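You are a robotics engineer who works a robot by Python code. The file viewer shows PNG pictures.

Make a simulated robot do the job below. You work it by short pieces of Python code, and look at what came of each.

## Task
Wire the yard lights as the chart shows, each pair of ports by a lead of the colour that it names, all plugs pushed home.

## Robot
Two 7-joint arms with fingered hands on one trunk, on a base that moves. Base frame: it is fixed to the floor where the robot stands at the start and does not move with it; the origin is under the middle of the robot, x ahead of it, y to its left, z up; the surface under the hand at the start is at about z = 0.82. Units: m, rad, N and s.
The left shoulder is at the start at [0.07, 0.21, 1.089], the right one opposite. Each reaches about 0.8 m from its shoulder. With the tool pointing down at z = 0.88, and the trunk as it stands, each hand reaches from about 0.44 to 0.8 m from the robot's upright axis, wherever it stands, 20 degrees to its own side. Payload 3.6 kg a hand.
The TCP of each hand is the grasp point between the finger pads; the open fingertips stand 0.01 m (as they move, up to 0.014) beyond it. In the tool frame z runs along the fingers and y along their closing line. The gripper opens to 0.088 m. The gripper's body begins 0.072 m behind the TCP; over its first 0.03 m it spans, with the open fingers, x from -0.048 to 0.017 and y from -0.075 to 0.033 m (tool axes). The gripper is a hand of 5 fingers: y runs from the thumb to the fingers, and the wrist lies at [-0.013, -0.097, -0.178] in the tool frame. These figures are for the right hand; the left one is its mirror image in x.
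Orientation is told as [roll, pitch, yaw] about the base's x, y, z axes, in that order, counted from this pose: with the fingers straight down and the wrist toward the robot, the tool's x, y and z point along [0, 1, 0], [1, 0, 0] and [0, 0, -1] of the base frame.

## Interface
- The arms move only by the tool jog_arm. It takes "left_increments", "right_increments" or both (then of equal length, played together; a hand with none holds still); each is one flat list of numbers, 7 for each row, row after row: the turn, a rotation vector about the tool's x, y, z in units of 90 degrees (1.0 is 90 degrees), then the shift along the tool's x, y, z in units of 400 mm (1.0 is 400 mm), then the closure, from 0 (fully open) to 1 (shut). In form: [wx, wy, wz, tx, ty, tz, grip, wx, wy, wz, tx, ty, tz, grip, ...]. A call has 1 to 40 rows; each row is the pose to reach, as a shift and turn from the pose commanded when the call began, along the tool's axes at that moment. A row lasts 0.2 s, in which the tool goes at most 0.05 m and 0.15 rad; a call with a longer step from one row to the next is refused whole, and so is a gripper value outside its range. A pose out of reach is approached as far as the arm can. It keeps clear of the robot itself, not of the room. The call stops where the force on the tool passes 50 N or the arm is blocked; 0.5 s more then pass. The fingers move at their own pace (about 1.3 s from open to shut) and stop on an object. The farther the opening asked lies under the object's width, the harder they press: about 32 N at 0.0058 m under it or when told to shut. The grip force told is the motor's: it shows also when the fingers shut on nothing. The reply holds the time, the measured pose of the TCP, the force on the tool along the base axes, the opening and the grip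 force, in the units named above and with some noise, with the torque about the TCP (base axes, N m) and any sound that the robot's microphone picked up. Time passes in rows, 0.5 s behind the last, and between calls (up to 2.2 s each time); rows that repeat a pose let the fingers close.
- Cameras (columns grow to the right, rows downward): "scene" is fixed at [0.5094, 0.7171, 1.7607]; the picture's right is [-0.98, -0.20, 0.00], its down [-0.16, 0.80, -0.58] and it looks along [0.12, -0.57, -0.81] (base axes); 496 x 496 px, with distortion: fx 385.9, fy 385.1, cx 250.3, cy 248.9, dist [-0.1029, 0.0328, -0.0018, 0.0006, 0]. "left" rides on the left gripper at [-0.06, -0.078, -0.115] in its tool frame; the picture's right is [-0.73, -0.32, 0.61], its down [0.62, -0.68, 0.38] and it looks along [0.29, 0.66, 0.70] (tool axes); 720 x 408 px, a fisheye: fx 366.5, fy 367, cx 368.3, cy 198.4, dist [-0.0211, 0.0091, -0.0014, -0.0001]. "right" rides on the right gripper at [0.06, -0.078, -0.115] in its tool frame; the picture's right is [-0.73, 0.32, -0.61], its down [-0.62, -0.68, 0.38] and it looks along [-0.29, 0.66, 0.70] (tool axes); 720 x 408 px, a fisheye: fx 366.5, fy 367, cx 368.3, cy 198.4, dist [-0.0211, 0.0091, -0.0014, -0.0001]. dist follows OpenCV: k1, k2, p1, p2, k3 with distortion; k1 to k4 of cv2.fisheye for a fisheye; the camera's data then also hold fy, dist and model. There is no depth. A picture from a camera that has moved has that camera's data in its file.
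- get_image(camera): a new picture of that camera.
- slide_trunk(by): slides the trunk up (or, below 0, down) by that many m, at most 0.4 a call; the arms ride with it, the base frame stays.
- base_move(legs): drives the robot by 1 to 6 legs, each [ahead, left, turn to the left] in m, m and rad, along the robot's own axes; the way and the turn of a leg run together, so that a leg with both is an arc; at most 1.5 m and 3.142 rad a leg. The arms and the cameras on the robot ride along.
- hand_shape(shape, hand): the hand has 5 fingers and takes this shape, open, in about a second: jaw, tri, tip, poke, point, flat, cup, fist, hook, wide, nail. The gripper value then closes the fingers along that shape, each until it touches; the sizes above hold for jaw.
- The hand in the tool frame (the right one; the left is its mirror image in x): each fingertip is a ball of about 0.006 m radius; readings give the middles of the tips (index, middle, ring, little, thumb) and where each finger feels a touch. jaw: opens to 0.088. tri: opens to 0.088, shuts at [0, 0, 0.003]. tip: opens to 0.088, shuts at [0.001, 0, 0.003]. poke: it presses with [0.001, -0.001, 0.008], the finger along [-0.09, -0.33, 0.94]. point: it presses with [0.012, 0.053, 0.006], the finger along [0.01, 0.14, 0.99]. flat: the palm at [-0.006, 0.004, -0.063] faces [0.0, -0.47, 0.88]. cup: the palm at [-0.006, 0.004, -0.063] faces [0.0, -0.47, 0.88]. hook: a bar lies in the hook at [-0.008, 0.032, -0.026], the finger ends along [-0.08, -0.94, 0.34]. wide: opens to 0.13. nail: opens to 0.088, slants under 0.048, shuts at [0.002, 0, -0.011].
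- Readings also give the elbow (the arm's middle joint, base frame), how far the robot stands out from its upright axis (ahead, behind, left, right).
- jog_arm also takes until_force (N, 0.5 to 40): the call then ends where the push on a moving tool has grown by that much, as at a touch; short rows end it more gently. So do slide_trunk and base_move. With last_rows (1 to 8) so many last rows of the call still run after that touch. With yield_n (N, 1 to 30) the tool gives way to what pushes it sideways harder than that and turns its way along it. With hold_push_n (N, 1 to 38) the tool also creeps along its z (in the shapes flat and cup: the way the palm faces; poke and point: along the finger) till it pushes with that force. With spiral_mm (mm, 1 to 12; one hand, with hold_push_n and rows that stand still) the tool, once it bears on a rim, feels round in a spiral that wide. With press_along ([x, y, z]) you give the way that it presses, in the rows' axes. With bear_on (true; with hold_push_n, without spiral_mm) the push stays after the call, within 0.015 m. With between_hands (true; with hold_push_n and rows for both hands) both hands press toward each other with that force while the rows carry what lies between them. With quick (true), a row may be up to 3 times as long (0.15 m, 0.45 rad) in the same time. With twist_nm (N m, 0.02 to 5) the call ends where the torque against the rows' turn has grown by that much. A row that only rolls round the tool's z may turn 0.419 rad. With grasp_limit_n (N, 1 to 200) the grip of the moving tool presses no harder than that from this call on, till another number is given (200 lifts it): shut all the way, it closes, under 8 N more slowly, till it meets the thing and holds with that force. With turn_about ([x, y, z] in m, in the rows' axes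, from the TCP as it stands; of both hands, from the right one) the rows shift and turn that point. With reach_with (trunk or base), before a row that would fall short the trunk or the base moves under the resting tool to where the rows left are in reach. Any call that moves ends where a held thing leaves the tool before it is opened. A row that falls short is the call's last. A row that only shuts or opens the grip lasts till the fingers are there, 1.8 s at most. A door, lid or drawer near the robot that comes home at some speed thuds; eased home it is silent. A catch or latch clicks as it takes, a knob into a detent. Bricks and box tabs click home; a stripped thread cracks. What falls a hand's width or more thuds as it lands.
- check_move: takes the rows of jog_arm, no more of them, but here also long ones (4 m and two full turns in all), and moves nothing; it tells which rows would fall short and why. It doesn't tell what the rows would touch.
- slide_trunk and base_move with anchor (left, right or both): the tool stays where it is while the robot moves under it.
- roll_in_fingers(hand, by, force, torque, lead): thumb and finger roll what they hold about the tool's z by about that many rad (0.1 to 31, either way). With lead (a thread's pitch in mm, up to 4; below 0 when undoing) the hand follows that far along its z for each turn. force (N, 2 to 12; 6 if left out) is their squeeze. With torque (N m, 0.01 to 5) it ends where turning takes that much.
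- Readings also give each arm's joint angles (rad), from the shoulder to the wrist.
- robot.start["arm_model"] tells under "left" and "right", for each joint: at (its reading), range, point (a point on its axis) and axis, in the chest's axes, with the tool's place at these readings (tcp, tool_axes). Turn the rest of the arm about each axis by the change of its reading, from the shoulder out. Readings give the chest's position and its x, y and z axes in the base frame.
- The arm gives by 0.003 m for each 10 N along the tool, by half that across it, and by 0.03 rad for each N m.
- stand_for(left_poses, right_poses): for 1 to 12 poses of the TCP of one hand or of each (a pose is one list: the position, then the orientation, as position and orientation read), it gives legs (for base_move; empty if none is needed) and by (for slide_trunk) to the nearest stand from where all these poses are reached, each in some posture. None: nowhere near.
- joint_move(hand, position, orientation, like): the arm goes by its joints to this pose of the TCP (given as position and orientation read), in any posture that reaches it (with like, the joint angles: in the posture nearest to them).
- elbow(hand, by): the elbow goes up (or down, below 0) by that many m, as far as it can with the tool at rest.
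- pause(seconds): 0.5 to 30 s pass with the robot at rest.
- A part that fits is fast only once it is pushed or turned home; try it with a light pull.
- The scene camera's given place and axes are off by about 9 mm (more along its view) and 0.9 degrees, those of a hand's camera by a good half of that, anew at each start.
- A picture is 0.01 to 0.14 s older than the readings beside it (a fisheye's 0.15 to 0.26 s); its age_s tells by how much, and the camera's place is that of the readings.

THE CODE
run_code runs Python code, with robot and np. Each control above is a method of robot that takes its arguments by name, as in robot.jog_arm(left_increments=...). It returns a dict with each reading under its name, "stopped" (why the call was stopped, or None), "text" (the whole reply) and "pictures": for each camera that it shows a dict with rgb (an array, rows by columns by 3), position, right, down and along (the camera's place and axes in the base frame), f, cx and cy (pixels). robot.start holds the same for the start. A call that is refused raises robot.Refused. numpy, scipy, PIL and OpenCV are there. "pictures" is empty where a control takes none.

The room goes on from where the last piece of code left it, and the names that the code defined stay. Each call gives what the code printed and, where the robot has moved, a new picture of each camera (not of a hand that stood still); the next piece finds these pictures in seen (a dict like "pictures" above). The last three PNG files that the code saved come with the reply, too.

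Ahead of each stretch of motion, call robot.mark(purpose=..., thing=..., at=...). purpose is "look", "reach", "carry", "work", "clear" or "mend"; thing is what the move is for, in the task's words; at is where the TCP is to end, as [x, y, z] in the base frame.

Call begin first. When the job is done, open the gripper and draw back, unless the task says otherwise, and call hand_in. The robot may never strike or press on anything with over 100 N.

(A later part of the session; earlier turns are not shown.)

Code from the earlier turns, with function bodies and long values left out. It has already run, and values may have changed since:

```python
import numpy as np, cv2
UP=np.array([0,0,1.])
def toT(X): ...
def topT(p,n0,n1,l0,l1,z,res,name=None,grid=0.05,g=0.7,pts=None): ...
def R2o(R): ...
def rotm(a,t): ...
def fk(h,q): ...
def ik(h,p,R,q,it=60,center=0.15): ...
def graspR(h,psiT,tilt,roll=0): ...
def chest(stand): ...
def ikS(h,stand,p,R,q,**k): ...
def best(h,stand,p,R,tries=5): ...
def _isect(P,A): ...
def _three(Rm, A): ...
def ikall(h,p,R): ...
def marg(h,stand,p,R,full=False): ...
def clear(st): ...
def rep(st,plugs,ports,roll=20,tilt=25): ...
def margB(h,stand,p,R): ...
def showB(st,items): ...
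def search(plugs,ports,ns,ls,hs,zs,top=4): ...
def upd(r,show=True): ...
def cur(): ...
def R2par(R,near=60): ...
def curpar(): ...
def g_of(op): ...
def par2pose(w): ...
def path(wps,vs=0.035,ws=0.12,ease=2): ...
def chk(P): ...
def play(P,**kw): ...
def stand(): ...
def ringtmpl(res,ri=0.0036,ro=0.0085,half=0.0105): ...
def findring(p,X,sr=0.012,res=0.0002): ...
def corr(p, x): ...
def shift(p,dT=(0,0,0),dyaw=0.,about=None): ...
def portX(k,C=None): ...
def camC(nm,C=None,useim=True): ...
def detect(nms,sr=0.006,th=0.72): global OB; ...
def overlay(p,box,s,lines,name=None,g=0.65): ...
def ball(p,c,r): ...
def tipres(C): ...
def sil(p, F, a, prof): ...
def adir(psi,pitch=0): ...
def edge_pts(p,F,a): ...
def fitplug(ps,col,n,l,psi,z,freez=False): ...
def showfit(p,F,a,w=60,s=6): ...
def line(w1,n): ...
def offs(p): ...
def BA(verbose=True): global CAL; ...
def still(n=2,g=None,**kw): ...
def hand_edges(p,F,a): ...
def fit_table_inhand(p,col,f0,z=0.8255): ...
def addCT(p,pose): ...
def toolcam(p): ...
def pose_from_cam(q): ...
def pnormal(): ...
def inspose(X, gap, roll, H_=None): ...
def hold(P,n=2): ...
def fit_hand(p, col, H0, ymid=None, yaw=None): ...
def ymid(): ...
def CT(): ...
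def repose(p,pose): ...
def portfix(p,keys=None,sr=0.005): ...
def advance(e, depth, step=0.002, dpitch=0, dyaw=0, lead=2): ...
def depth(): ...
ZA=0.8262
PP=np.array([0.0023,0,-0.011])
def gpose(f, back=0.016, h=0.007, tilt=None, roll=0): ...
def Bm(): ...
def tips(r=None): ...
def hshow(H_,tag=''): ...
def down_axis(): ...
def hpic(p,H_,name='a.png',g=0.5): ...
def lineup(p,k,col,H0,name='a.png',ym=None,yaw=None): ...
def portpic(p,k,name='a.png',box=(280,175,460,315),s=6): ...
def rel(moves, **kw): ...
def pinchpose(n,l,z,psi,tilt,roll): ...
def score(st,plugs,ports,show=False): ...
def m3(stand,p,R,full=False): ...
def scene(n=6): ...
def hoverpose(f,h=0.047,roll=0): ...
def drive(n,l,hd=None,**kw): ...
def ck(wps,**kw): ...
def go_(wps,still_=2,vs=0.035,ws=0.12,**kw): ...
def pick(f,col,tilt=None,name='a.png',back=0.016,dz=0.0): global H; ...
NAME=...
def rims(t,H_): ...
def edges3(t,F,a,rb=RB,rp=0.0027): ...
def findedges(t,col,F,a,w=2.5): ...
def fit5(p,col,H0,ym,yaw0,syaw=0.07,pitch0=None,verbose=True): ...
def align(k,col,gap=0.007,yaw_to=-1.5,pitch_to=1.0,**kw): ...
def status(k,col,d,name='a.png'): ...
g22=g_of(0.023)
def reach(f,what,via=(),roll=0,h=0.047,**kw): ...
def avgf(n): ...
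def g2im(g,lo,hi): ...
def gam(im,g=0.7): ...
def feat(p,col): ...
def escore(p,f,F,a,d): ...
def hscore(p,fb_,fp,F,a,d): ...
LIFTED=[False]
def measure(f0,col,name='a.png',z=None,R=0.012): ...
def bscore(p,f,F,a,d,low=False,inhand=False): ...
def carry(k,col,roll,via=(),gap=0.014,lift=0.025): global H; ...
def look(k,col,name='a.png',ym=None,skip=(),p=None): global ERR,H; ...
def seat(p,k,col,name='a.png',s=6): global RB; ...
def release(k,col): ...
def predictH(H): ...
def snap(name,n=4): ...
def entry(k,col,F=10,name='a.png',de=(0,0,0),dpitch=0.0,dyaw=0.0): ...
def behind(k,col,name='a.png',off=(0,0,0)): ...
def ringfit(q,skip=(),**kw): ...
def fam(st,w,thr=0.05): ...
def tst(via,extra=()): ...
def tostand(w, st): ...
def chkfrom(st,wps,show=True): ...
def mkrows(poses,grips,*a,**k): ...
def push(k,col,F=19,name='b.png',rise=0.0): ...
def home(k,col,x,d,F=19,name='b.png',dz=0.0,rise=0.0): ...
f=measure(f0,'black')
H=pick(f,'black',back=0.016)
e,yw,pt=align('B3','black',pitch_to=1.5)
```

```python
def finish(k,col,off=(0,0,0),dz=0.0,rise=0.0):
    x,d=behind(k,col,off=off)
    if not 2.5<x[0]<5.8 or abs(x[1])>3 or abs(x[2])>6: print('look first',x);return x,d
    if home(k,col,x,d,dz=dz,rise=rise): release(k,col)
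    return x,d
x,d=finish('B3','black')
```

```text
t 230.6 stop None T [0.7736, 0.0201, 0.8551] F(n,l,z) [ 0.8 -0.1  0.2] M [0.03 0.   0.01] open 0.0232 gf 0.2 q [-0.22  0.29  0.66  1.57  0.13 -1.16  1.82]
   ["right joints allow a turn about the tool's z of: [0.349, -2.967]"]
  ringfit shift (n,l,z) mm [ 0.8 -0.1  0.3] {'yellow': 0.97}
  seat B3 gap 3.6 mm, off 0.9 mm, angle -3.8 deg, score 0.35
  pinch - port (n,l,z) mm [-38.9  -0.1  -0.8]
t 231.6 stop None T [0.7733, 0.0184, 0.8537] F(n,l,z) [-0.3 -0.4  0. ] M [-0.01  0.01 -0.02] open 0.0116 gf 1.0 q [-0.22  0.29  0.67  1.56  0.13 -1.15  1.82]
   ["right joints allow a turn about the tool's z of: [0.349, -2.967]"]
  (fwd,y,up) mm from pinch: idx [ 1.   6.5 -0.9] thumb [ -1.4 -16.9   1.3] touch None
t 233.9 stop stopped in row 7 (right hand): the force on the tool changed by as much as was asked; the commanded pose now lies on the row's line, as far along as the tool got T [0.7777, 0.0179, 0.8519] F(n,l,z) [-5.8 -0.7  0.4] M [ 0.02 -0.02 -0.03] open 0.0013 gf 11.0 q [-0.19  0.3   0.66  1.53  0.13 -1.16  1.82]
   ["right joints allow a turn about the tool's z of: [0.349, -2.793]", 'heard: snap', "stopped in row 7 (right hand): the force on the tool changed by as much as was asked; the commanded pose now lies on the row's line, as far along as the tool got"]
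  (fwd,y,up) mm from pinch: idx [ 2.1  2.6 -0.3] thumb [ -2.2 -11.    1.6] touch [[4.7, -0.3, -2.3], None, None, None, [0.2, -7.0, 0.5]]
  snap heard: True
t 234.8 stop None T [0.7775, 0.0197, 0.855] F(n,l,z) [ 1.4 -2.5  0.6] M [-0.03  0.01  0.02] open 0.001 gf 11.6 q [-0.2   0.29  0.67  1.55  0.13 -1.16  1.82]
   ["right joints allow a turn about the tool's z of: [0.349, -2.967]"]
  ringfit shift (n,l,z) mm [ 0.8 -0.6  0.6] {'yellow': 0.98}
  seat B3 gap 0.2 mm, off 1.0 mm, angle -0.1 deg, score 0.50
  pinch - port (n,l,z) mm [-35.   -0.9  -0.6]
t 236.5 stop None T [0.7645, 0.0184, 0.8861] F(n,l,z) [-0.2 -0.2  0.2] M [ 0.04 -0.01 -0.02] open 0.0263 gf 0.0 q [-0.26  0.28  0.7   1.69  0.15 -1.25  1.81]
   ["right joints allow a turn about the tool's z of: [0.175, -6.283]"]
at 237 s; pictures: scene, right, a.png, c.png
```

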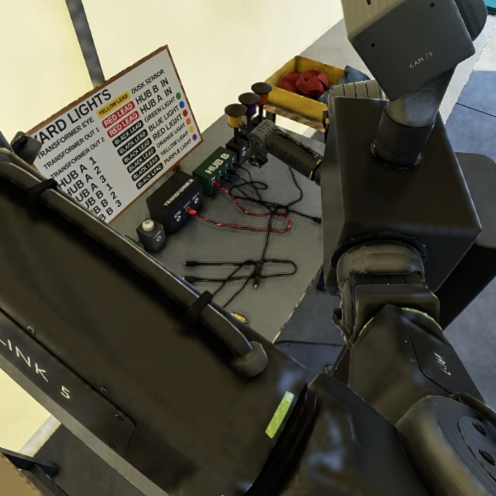

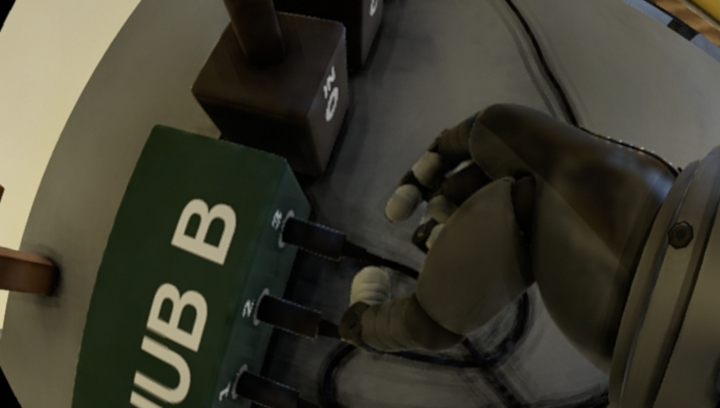

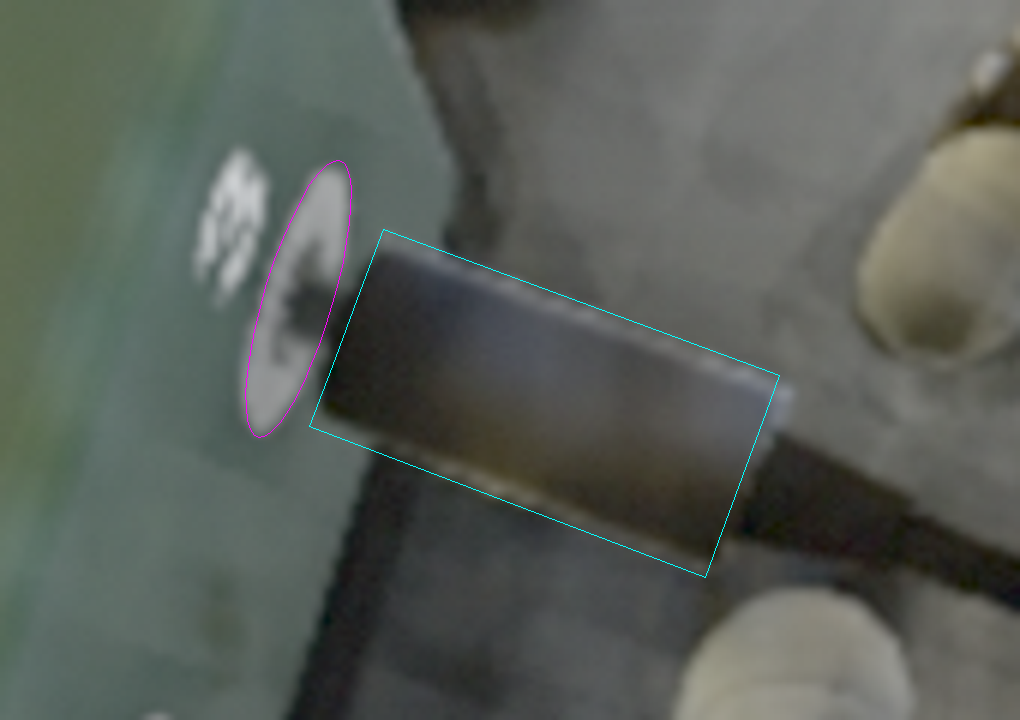

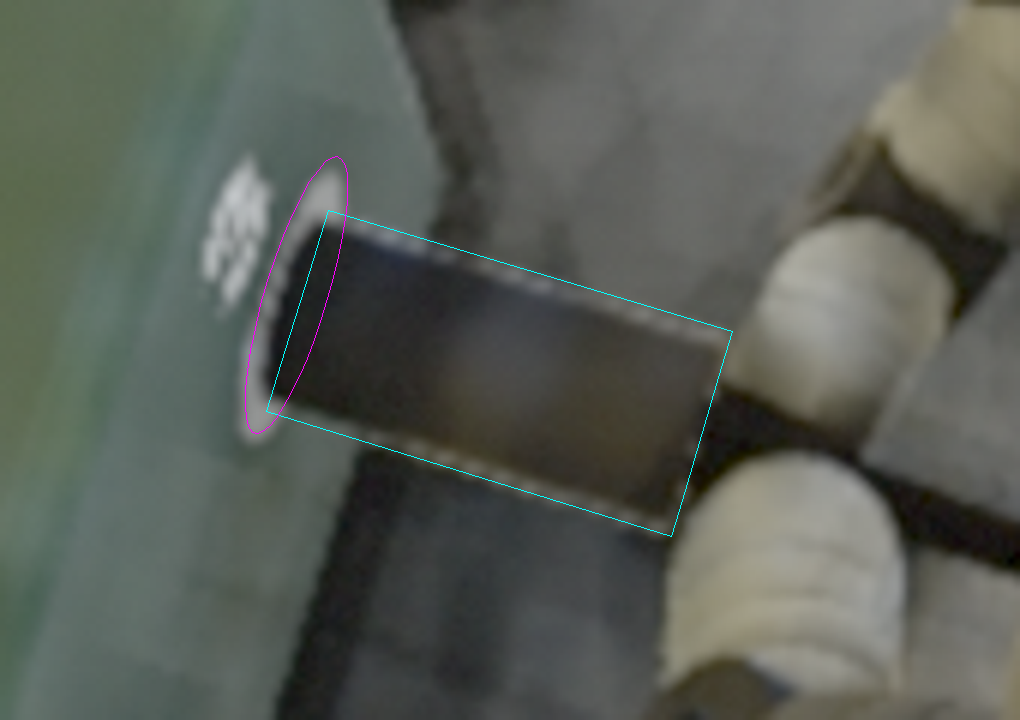

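```python
c=scene(4)
topT(c,0.33,0.9,-0.3,0.55,ZA,0.0008,'a.png')
```

```text
at 237 s; pictures: a.png
```

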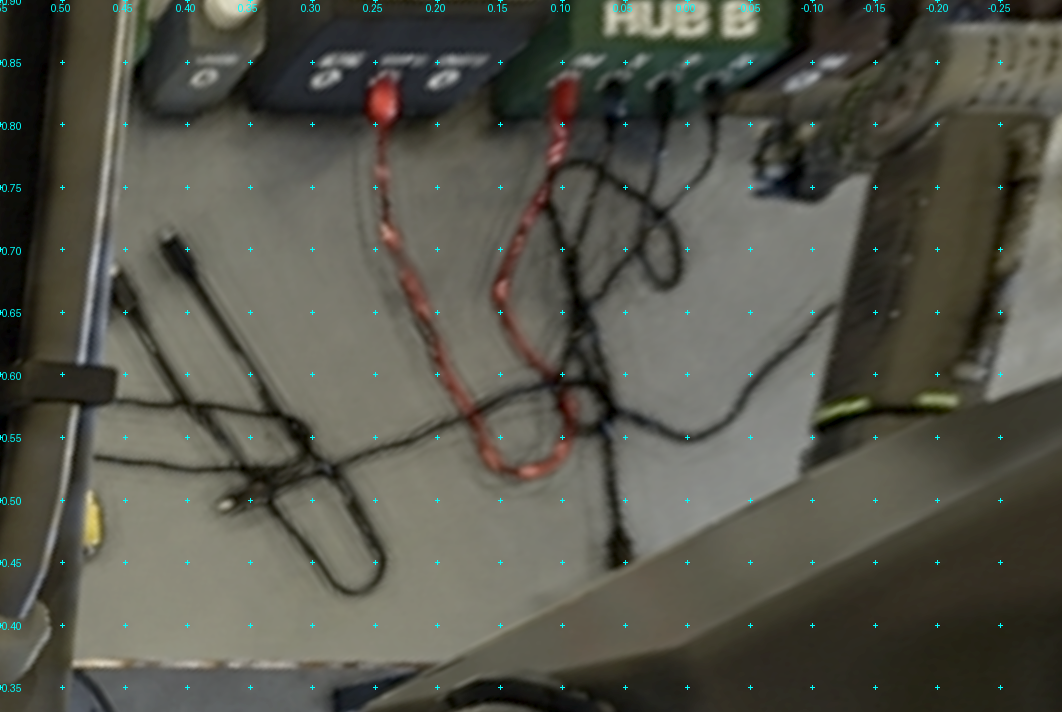

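```python
TILT=33
f0=np.array([0.447,0.051,186.])
via=[(0.69,0.02,0.895,25,30,12),(0.59,0.02,0.895,110,30,0)]
chkfrom(stand(),via+[hoverpose(f0),gpose(f0),(0.46,0.05,0.86,186,33,0),(0.53,0.02,0.88,135,30,0),(0.63,-0.02,0.885,55,30,0),(0.775,-0.055,0.856,-5,28,-5),(0.80,-0.055,0.856,-5,28,-5)])
reach(f0,'black lead plug',via=via)
f=measure(f0,'black')
```

```text
[ 0.22  0.37 27.47  1.35] 50 every row is in reach
t 243.3 stop None T [0.4947, 0.0475, 0.8569] F(n,l,z) [ 0.4 -0.1 -0.4] M [-0.01 -0.01 -0.01] open 0.0263 gf 0.1 q [-0.82  1.13 -0.05  1.44  2.06 -1.21 -1.68]
   ["right joints allow a turn about the tool's z of: [2.094, -0.524]"]
plug [0.4408, 0.0523, 187.1158, 0.8262] score 0.68
at 243 s; pictures: scene, right, a.png
```

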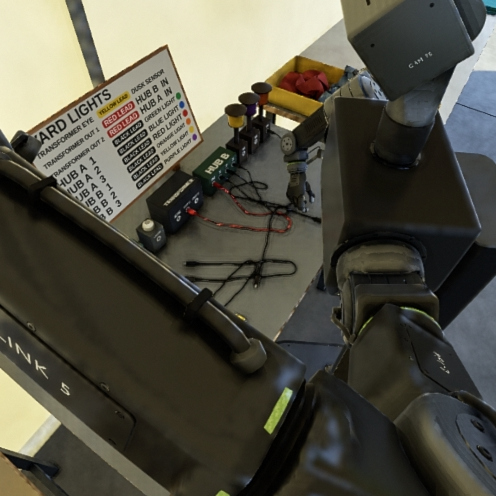

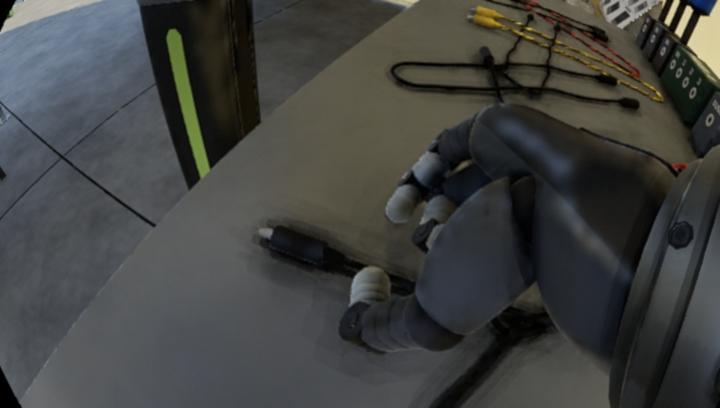

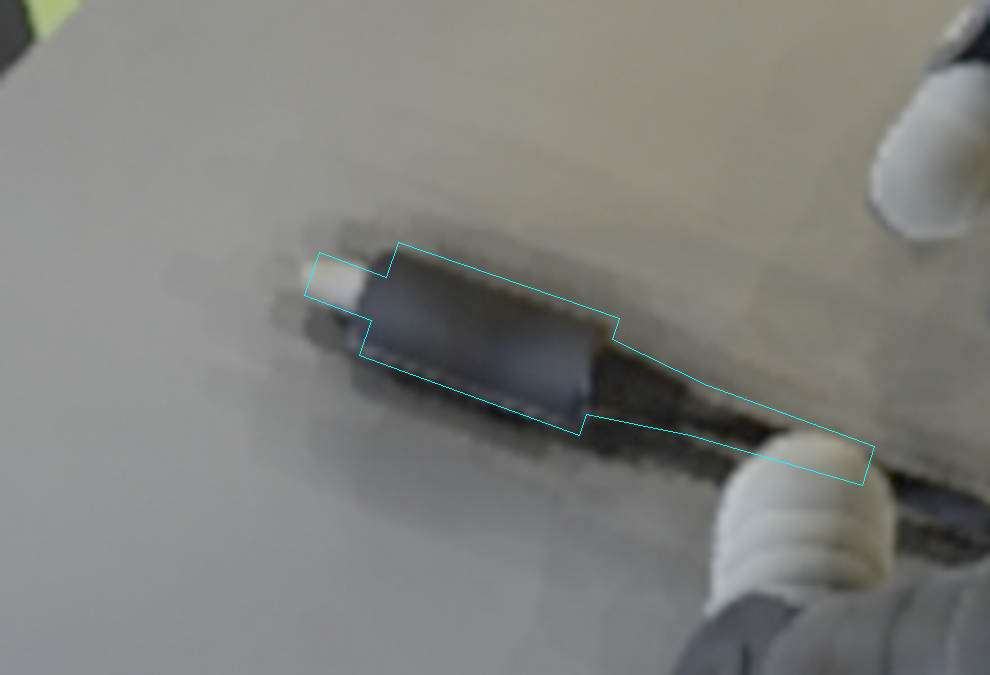

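```python
LIFTED[0]=False; H=pick(f,'black',back=0.016)
```

```text
t 244.6 stop None T [0.452, 0.0574, 0.8218] F(n,l,z) [-0.7 -0.9  0.2] M [ 0.02  0.01 -0.01] open 0.0263 gf 0.1 q [-0.78  1.02 -0.14  1.42  1.97 -1.16 -1.71]
   ["right joints allow a turn about the tool's z of: [0.873, -1.92]"]
t 247.7 stop None T [0.4516, 0.0582, 0.8173] F(n,l,z) [ 0.3 -0.2  4.7] M [-0.02 -0.02 -0.05] open 0.0057 gf 13.4 q [-0.76  1.01 -0.15  1.4   1.96 -1.16 -1.71]
   ["right joints allow a turn about the tool's z of: [0.873, -1.92]"]
  (fwd,y,up) mm from pinch: idx [1.9 7.1 0.8] thumb [ -0.6 -13.2   0.1] touch [[3.8, 4.3, -2.3], None, None, None, [2.4, -9.3, -2.7]]
  pinch height 8.2
on table front (fwd,y,up) [14.8 -3.8 -1.6] at tips [ 0.  -2.7 -1.6] pitch -0.1 yaw -4.0 score 0.56
at 248 s; pictures: scene, right, a.png
```

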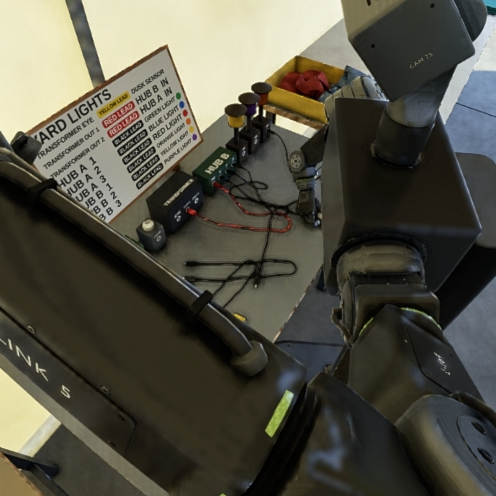

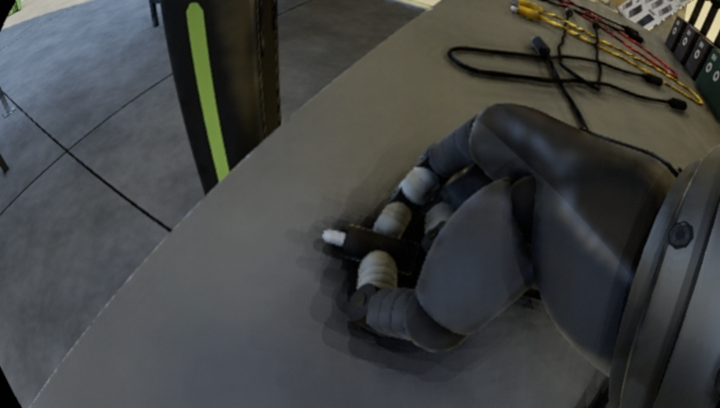

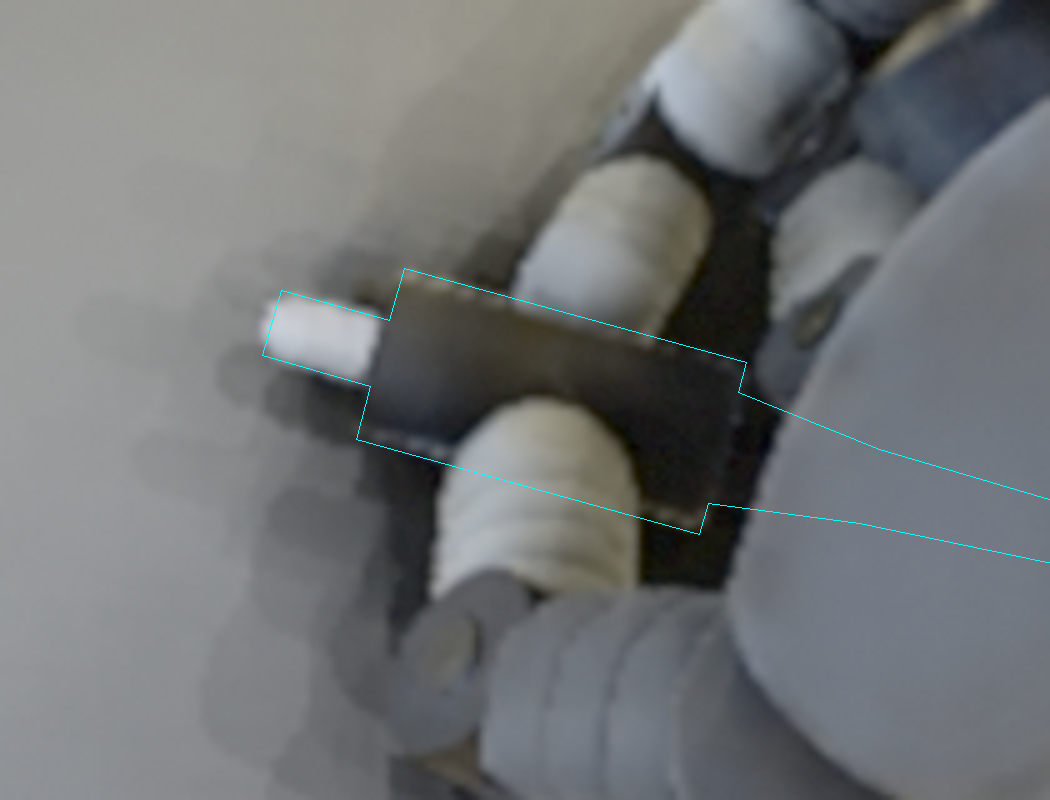

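```python
carry('yellow','black',-5,via=[(0.52,0.03,0.88,135,32,0),(0.63,-0.02,0.885,55,32,0)])
```

```text
t 256.1 stop None T [0.775, -0.0536, 0.857] F(n,l,z) [-0.9  0.8 -0.7] M [ 0.05 -0.01  0.01] open 0.004 gf 13.4 q [ 0.03  0.07  0.93  1.43 -0.65 -0.86  1.63]
   ["right joints allow a turn about the tool's z of: [2.967, -6.283]"]
  (fwd,y,up) mm from pinch: idx [ 1.3  5.8 -0.1] thumb [  0.6 -11.7   0. ] touch [[2.0, 3.3, -2.6], None, None, None, [2.7, -8.6, -3.6]]
  fit5 fwd 16.2 y -2.6 up -4.2 pitch 11.3(0.7) yaw -4.0(0.5) dr -0.79 dl -0.40 cost 10 edges 0.97
  ringfit shift (n,l,z) mm [ 0.7 -2.1  0.2] {'yellow': 0.94, 'purple': 0.97}
  port - tip (n,l,z) mm [11.8 -0.2 -0.9] axis yaw 0.1 pitch 7.6 hand [-4.6 30.1 -5. ]
at 256 s; pictures: scene, right, a.png
```

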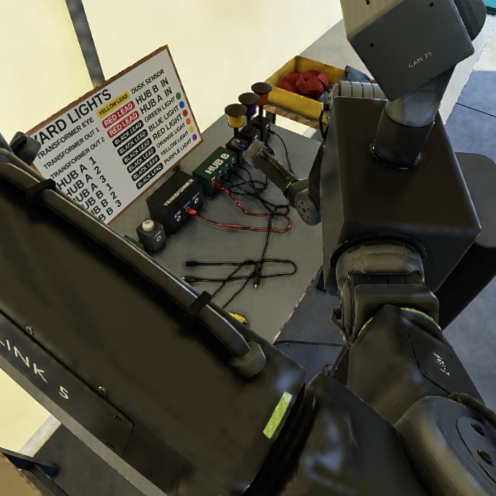

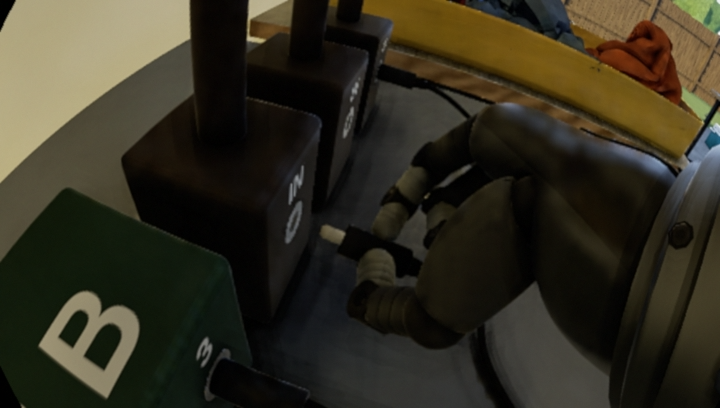

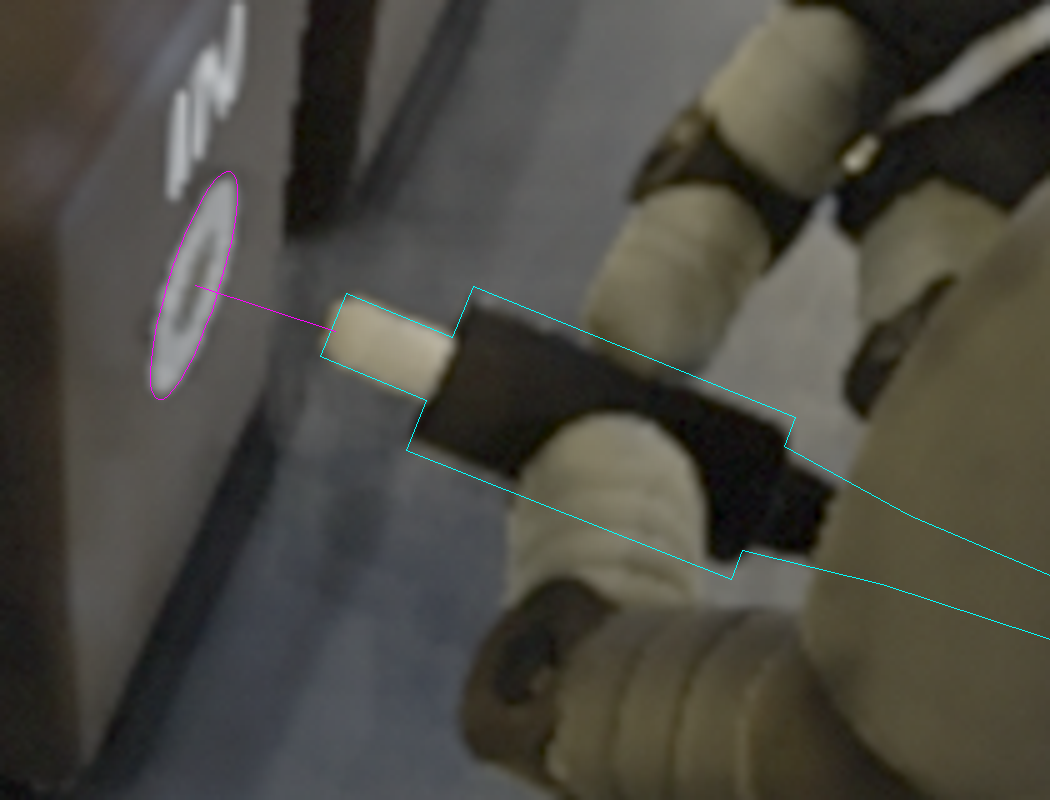

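```python
def inn(k,col,pitch_to=1.5,F=9,**kw):
    e,yw,pt=align(k,col,pitch_to=pitch_to)
    if abs(e[1])<0.003 and abs(e[2])<0.0035 and 0.004<e[0]<0.011 and abs(yw+1.5)<5 and -4<pt<6:
        entry(k,col,F=F,name='b.png',**kw)
inn('yellow','black',2.0)
```

```text
t 257.1 stop None T [0.7802, -0.0559, 0.8579] F(n,l,z) [-0.7 -0.6 -0.2] M [0.01 0.01 0.01] open 0.004 gf 13.0 q [ 0.08  0.1   0.92  1.4  -0.68 -0.96  1.58]
   ["right joints allow a turn about the tool's z of: [2.967, -6.283]"]
  (fwd,y,up) mm from pinch: idx [ 1.3  5.8 -0.1] thumb [  0.6 -11.7   0. ] touch [[3.0, 3.1, -2.4], None, None, None, [1.9, -7.8, -4.5]]
  fit5 fwd 16.2 y -2.5 up -4.5 pitch 11.9(0.6) yaw -4.6(0.4) dr -0.73 dl -0.32 cost 10 edges 0.91
  ringfit shift (n,l,z) mm [ 0.  -1.1 -0.4] {'yellow': 0.9, 'purple': 0.85}
  port - tip (n,l,z) mm [6.4 1.7 0.8] axis yaw -0.9 pitch 2.7 hand [-5.7 24.7 -5.2]
t 259.7 stop None T [0.7984, -0.0538, 0.8629] F(n,l,z) [-1.9  1.3  7.2] M [ 0.02  0.01 -0.02] open 0.0001 gf 0.0 q [ 0.14  0.14  0.91  1.33 -0.7  -0.96  1.6 ]
   ["right joints allow a turn about the tool's z of: [2.618, -6.283]"]
  (fwd,y,up) mm from pinch: idx [1.5 1.4 1.8] thumb [-1.1 -7.3  1.9] touch [[1.2, -2.2, -2.2], None, None, None, [-0.3, -1.5, -2.5]]
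  hand says pin 11.9 mm in
at 260 s; pictures: scene, right, a.png, b.png
```

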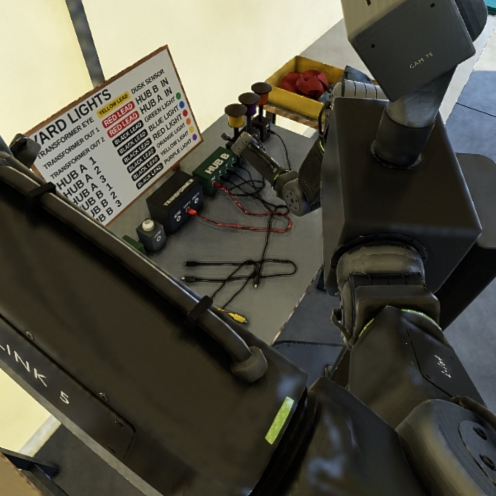

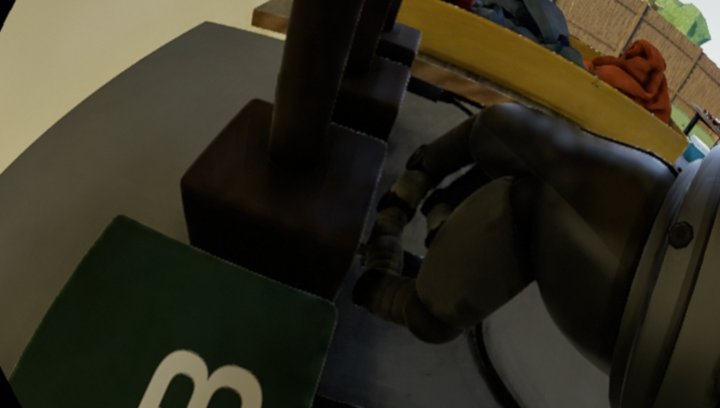

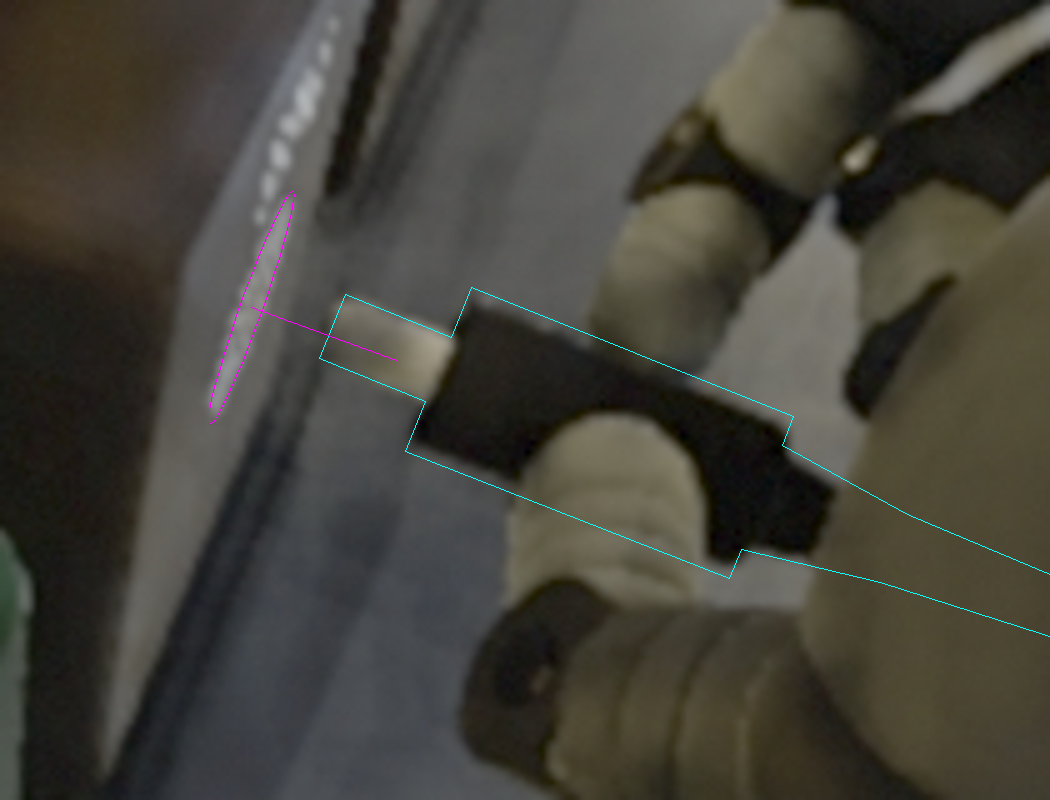

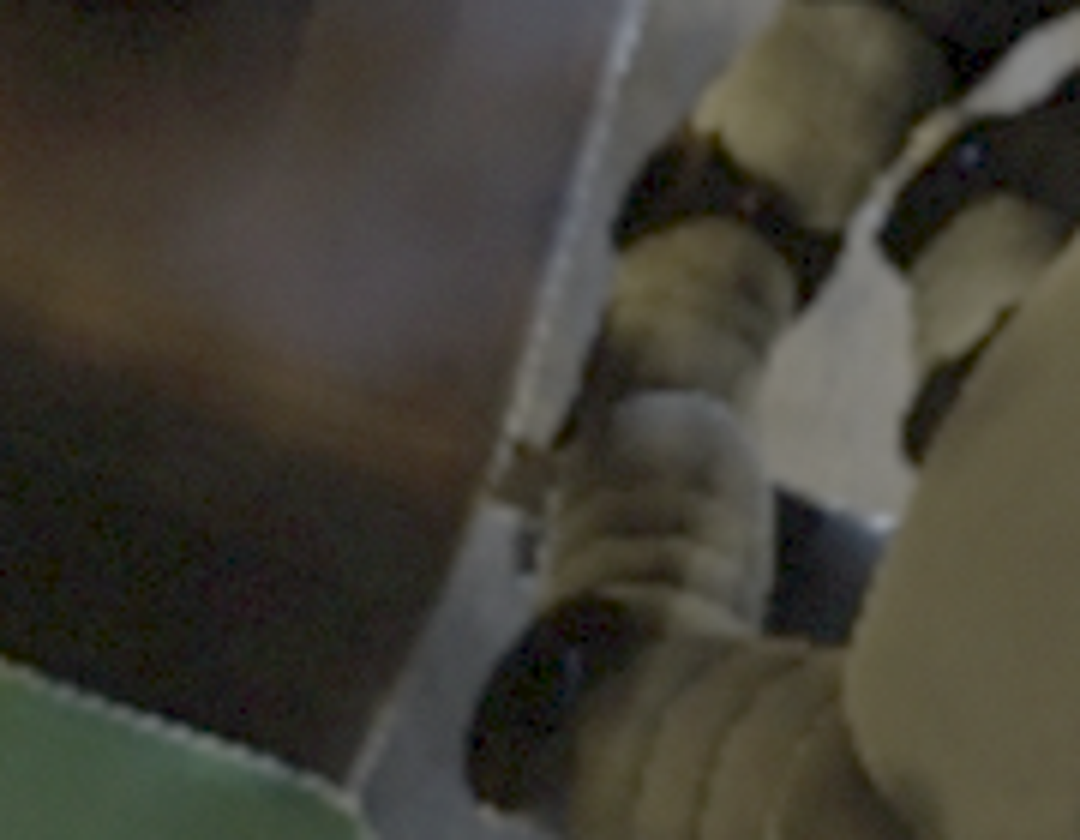

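```python
p0,R0_=cur();X=portX('yellow')
c=np.array([-0.039,-0.0016,0.0])-toT(p0+R0_@PP-X);print(c)
P=[(0,0,0.002,g22),(0,0,0.002,g22)]+[(c[0]*u,c[1]*u,0.002+(c[2]-0.002)*u,g22) for u in (0.35,0.8,1,1,1)]
rel(P);x,d=seat(snap('last',3),'yellow','black','a.png')
```

```text
[-0.026 -0.002 -0.008]
t 261.3 stop None T [0.7747, -0.0554, 0.8511] F(n,l,z) [-1.   0.1  0.4] M [-0.01  0.01  0.  ] open 0.0261 gf 0.0 q [ 0.08  0.09  0.93  1.38 -0.69 -0.94  1.6 ]
   ["right joints allow a turn about the tool's z of: [2.967, -6.283]"]
  ringfit shift (n,l,z) mm [ 1.7 -0.2  0.6] {'purple': 0.84}
  seat yellow gap 4.7 mm, off 0.5 mm, angle -1.9 deg, score 0.54
  pinch - port (n,l,z) mm [-35.3  -1.9  -3.2]
at 261 s; pictures: scene, right, a.png
```

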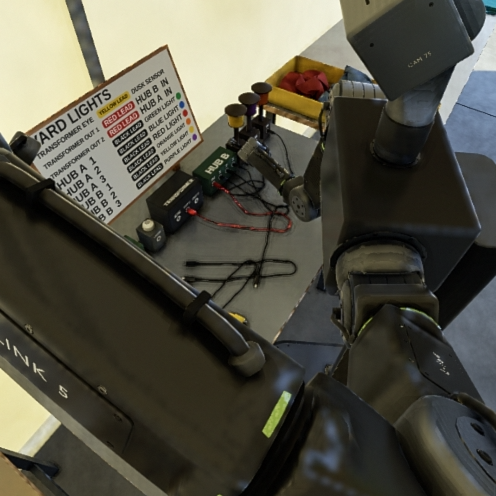

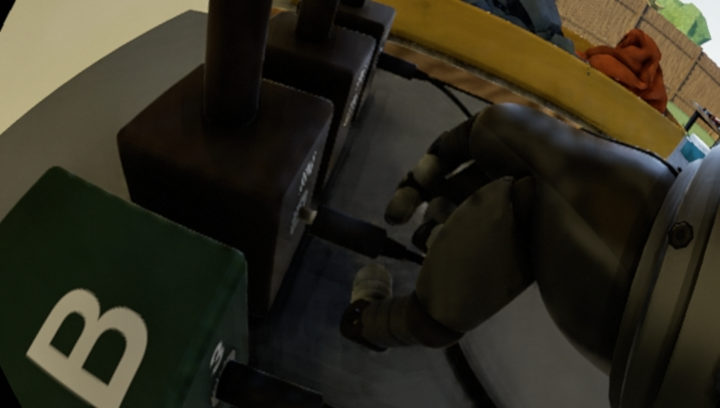

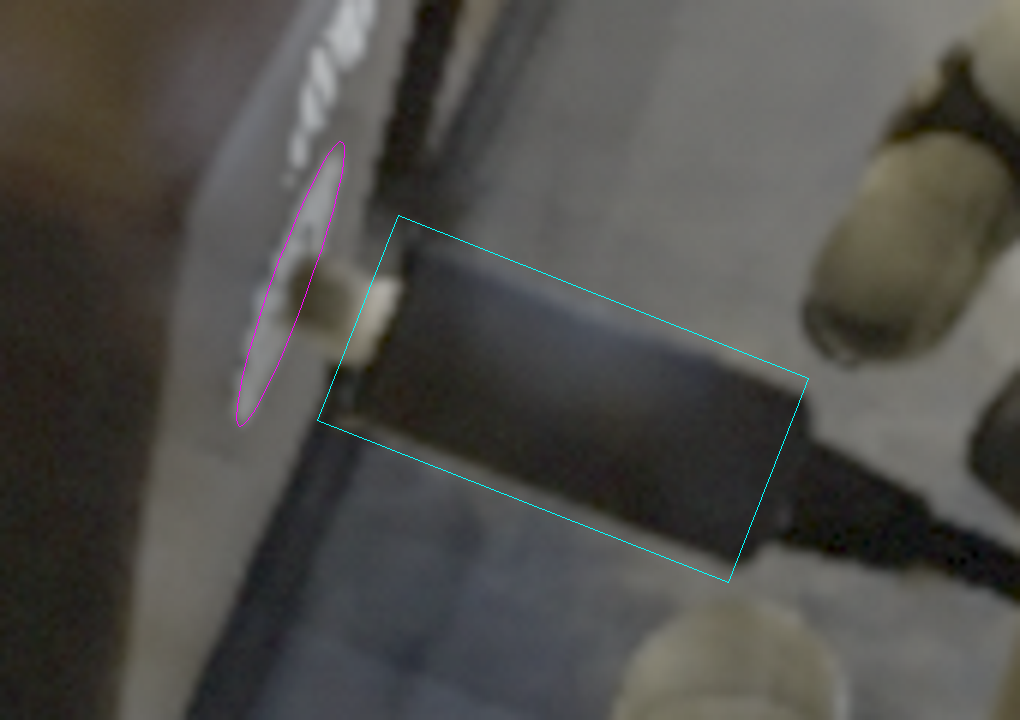

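```python
r=rel([(-0.004,0.0002,0.002,g22),(-0.0062,0.0003,0.003,g22),(-0.0062,0.0003,0.003,g22),(-0.0062,0.0003,0.003,1.0),(-0.0062,0.0003,0.003,1.0)],grasp_limit_n=11);tips()
x,d=seat(snap('last',3),'yellow','black','a.png')
```

```text
t 264.3 stop None T [0.7685, -0.0549, 0.8568] F(n,l,z) [-2.3  0.9  0.9] M [-0.01 -0.01  0.05] open 0.0001 gf 10.8 q [ 0.06  0.08  0.93  1.42 -0.67 -0.95  1.58]
   ["right joints allow a turn about the tool's z of: [2.967, -6.283]"]
  (fwd,y,up) mm from pinch: idx [ 2.5  3.2 -0.3] thumb [ -0.1 -10.    0. ] touch [[1.6, -0.1, -6.5], None, None, None, [3.9, -8.3, -5.0]]
  ringfit shift (n,l,z) mm [ 0.7  0.3 -0.4] {'purple': 0.94}
  seat yellow gap 6.4 mm, off 1.0 mm, angle -4.9 deg, score 0.39
  pinch - port (n,l,z) mm [-42.5  -0.8   1.5]
at 264 s; pictures: scene, right, a.png
```

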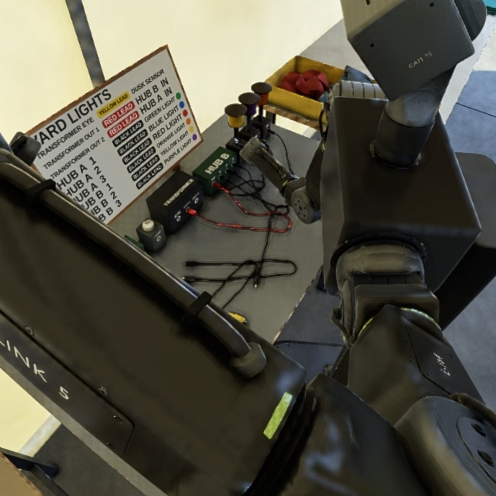

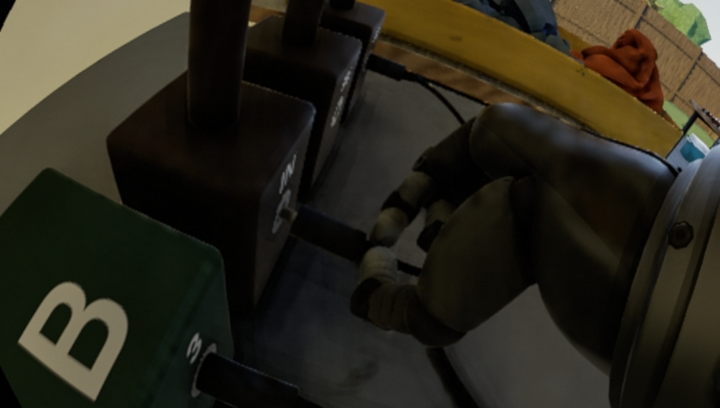

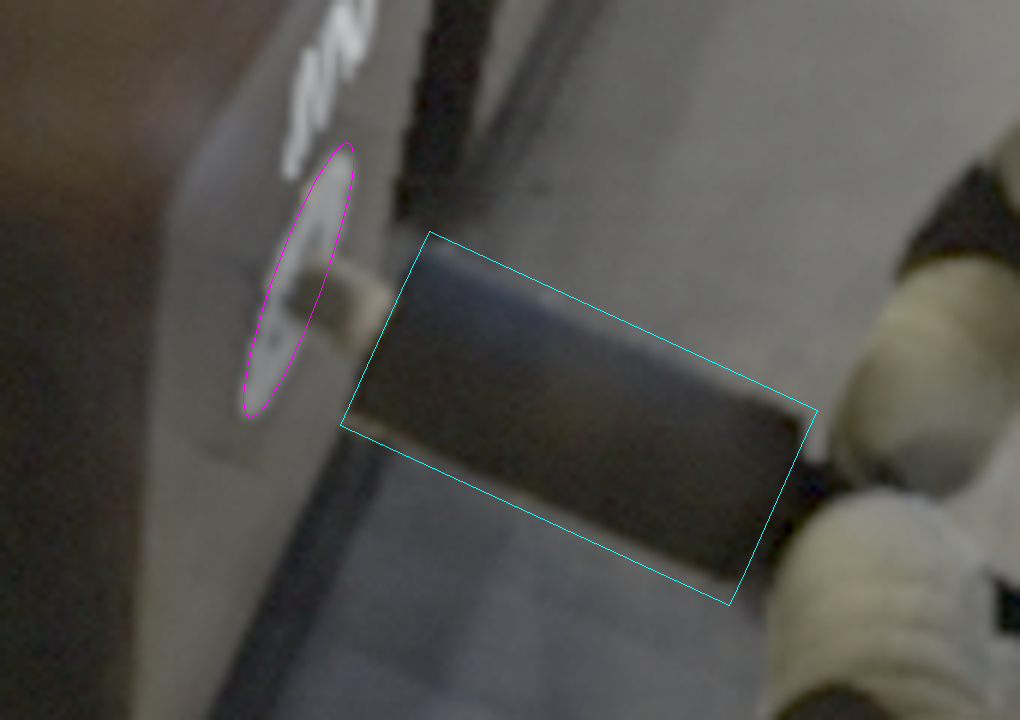

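```python
robot.mark(purpose='mend',thing='black lead plug in '+NAME['yellow'],at=(cur()[0]-0.004*UP).tolist())
g16=1-0.017/0.088
r=rel([(0,0,0,g16),(0.0005,-0.0003,-0.004,g16),(0.0005,-0.0003,-0.004,g16),(0.0005,-0.0003,-0.004,g16),(0.0005,-0.0003,-0.004,1.0),(0.0005,-0.0003,-0.004,1.0)],grasp_limit_n=11);tips()
x,d=seat(snap('last',3),'yellow','black','a.png')
```

```text
t 267.6 stop None T [0.7699, -0.0563, 0.8526] F(n,l,z) [-0.1  0.7  0.5] M [ 0.02 -0.    0.01] open 0.0005 gf 5.0 q [ 0.06  0.08  0.94  1.41 -0.68 -0.94  1.58]
   ["right joints allow a turn about the tool's z of: [2.967, -6.283]"]
  (fwd,y,up) mm from pinch: idx [ 1.3  5.1 -0.8] thumb [ -0.1 -10.    0. ] touch [[2.5, 0.0, -2.2], None, None, None, [5.3, -6.3, -2.9]]
  ringfit shift (n,l,z) mm [ 0.1  0.3 -0.4] {'purple': 0.95}
  seat yellow gap 6.5 mm, off 1.4 mm, angle -2.6 deg, score 0.42
  pinch - port (n,l,z) mm [-41.6  -2.3  -2.7]
at 268 s; pictures: scene, right, a.png
```

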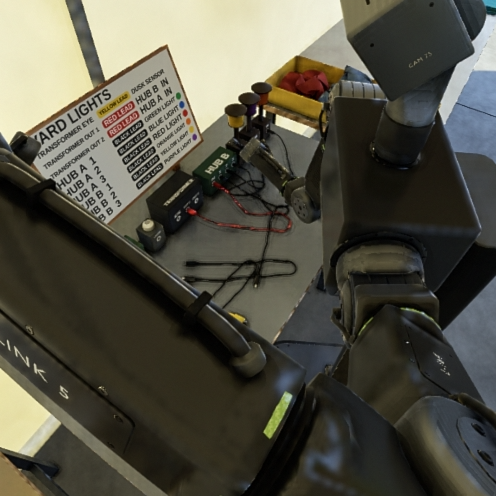

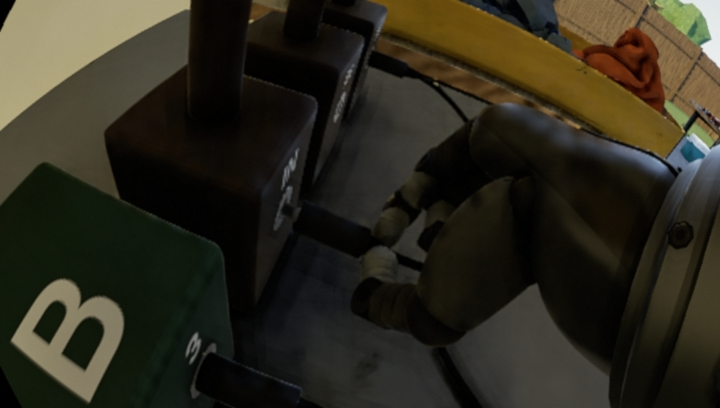

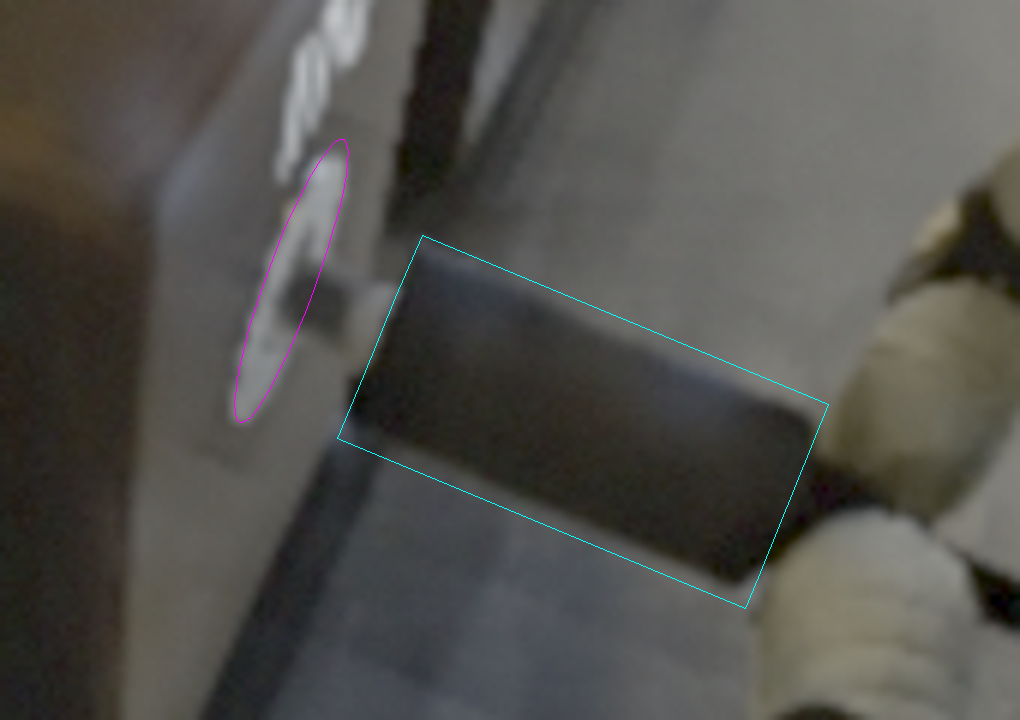

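```python
robot.mark(purpose='work',thing='black lead plug into '+NAME['yellow'],at=(cur()[0]+0.009*pnormal()).tolist())
rows=[(0.0008,0,0.0013,1.0),(0.0018,0,0.0026,1.0),(0.0035,0,0.0035,1.0)]+[(0.0035+0.0028*i,0,0.0035+0.00015*i,1.0) for i in range(1,9)]
r=rel(rows,until_force=19);tips()
ok='snap' in r['text'];print(ok)
if ok: release('yellow','black')
else: seat(snap('last',4),'yellow','black','a.png')
```

```text
t 269.8 stop stopped in row 8 (right hand): the force on the tool changed by as much as was asked; the commanded pose now lies on the row's line, as far along as the tool got T [0.7731, -0.0564, 0.8542] F(n,l,z) [-6.3 -1.   0.2] M [ 0.04 -0.05  0.01] open 0.0001 gf 10.7 q [ 0.08  0.09  0.94  1.39 -0.69 -0.95  1.58]
   ["right joints allow a turn about the tool's z of: [2.967, -6.283]", "stopped in row 8 (right hand): the force on the tool changed by as much as was asked; the commanded pose now lies on the row's line, as far along as the tool got"]
  (fwd,y,up) mm from pinch: idx [ 1.3  5.1 -0.8] thumb [-1.5 -9.8 -1.1] touch [[4.4, -0.1, -3.2], None, None, None, [3.6, -6.2, -3.5]]
False
  ringfit shift (n,l,z) mm [ 0.7  0.2 -0.2] {'purple': 0.95}
  seat yellow gap 4.4 mm, off 1.4 mm, angle 0.2 deg, score 0.47
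  pinch - port (n,l,z) mm [-37.9  -2.4  -0.9]
at 270 s; pictures: scene, right, a.png
```

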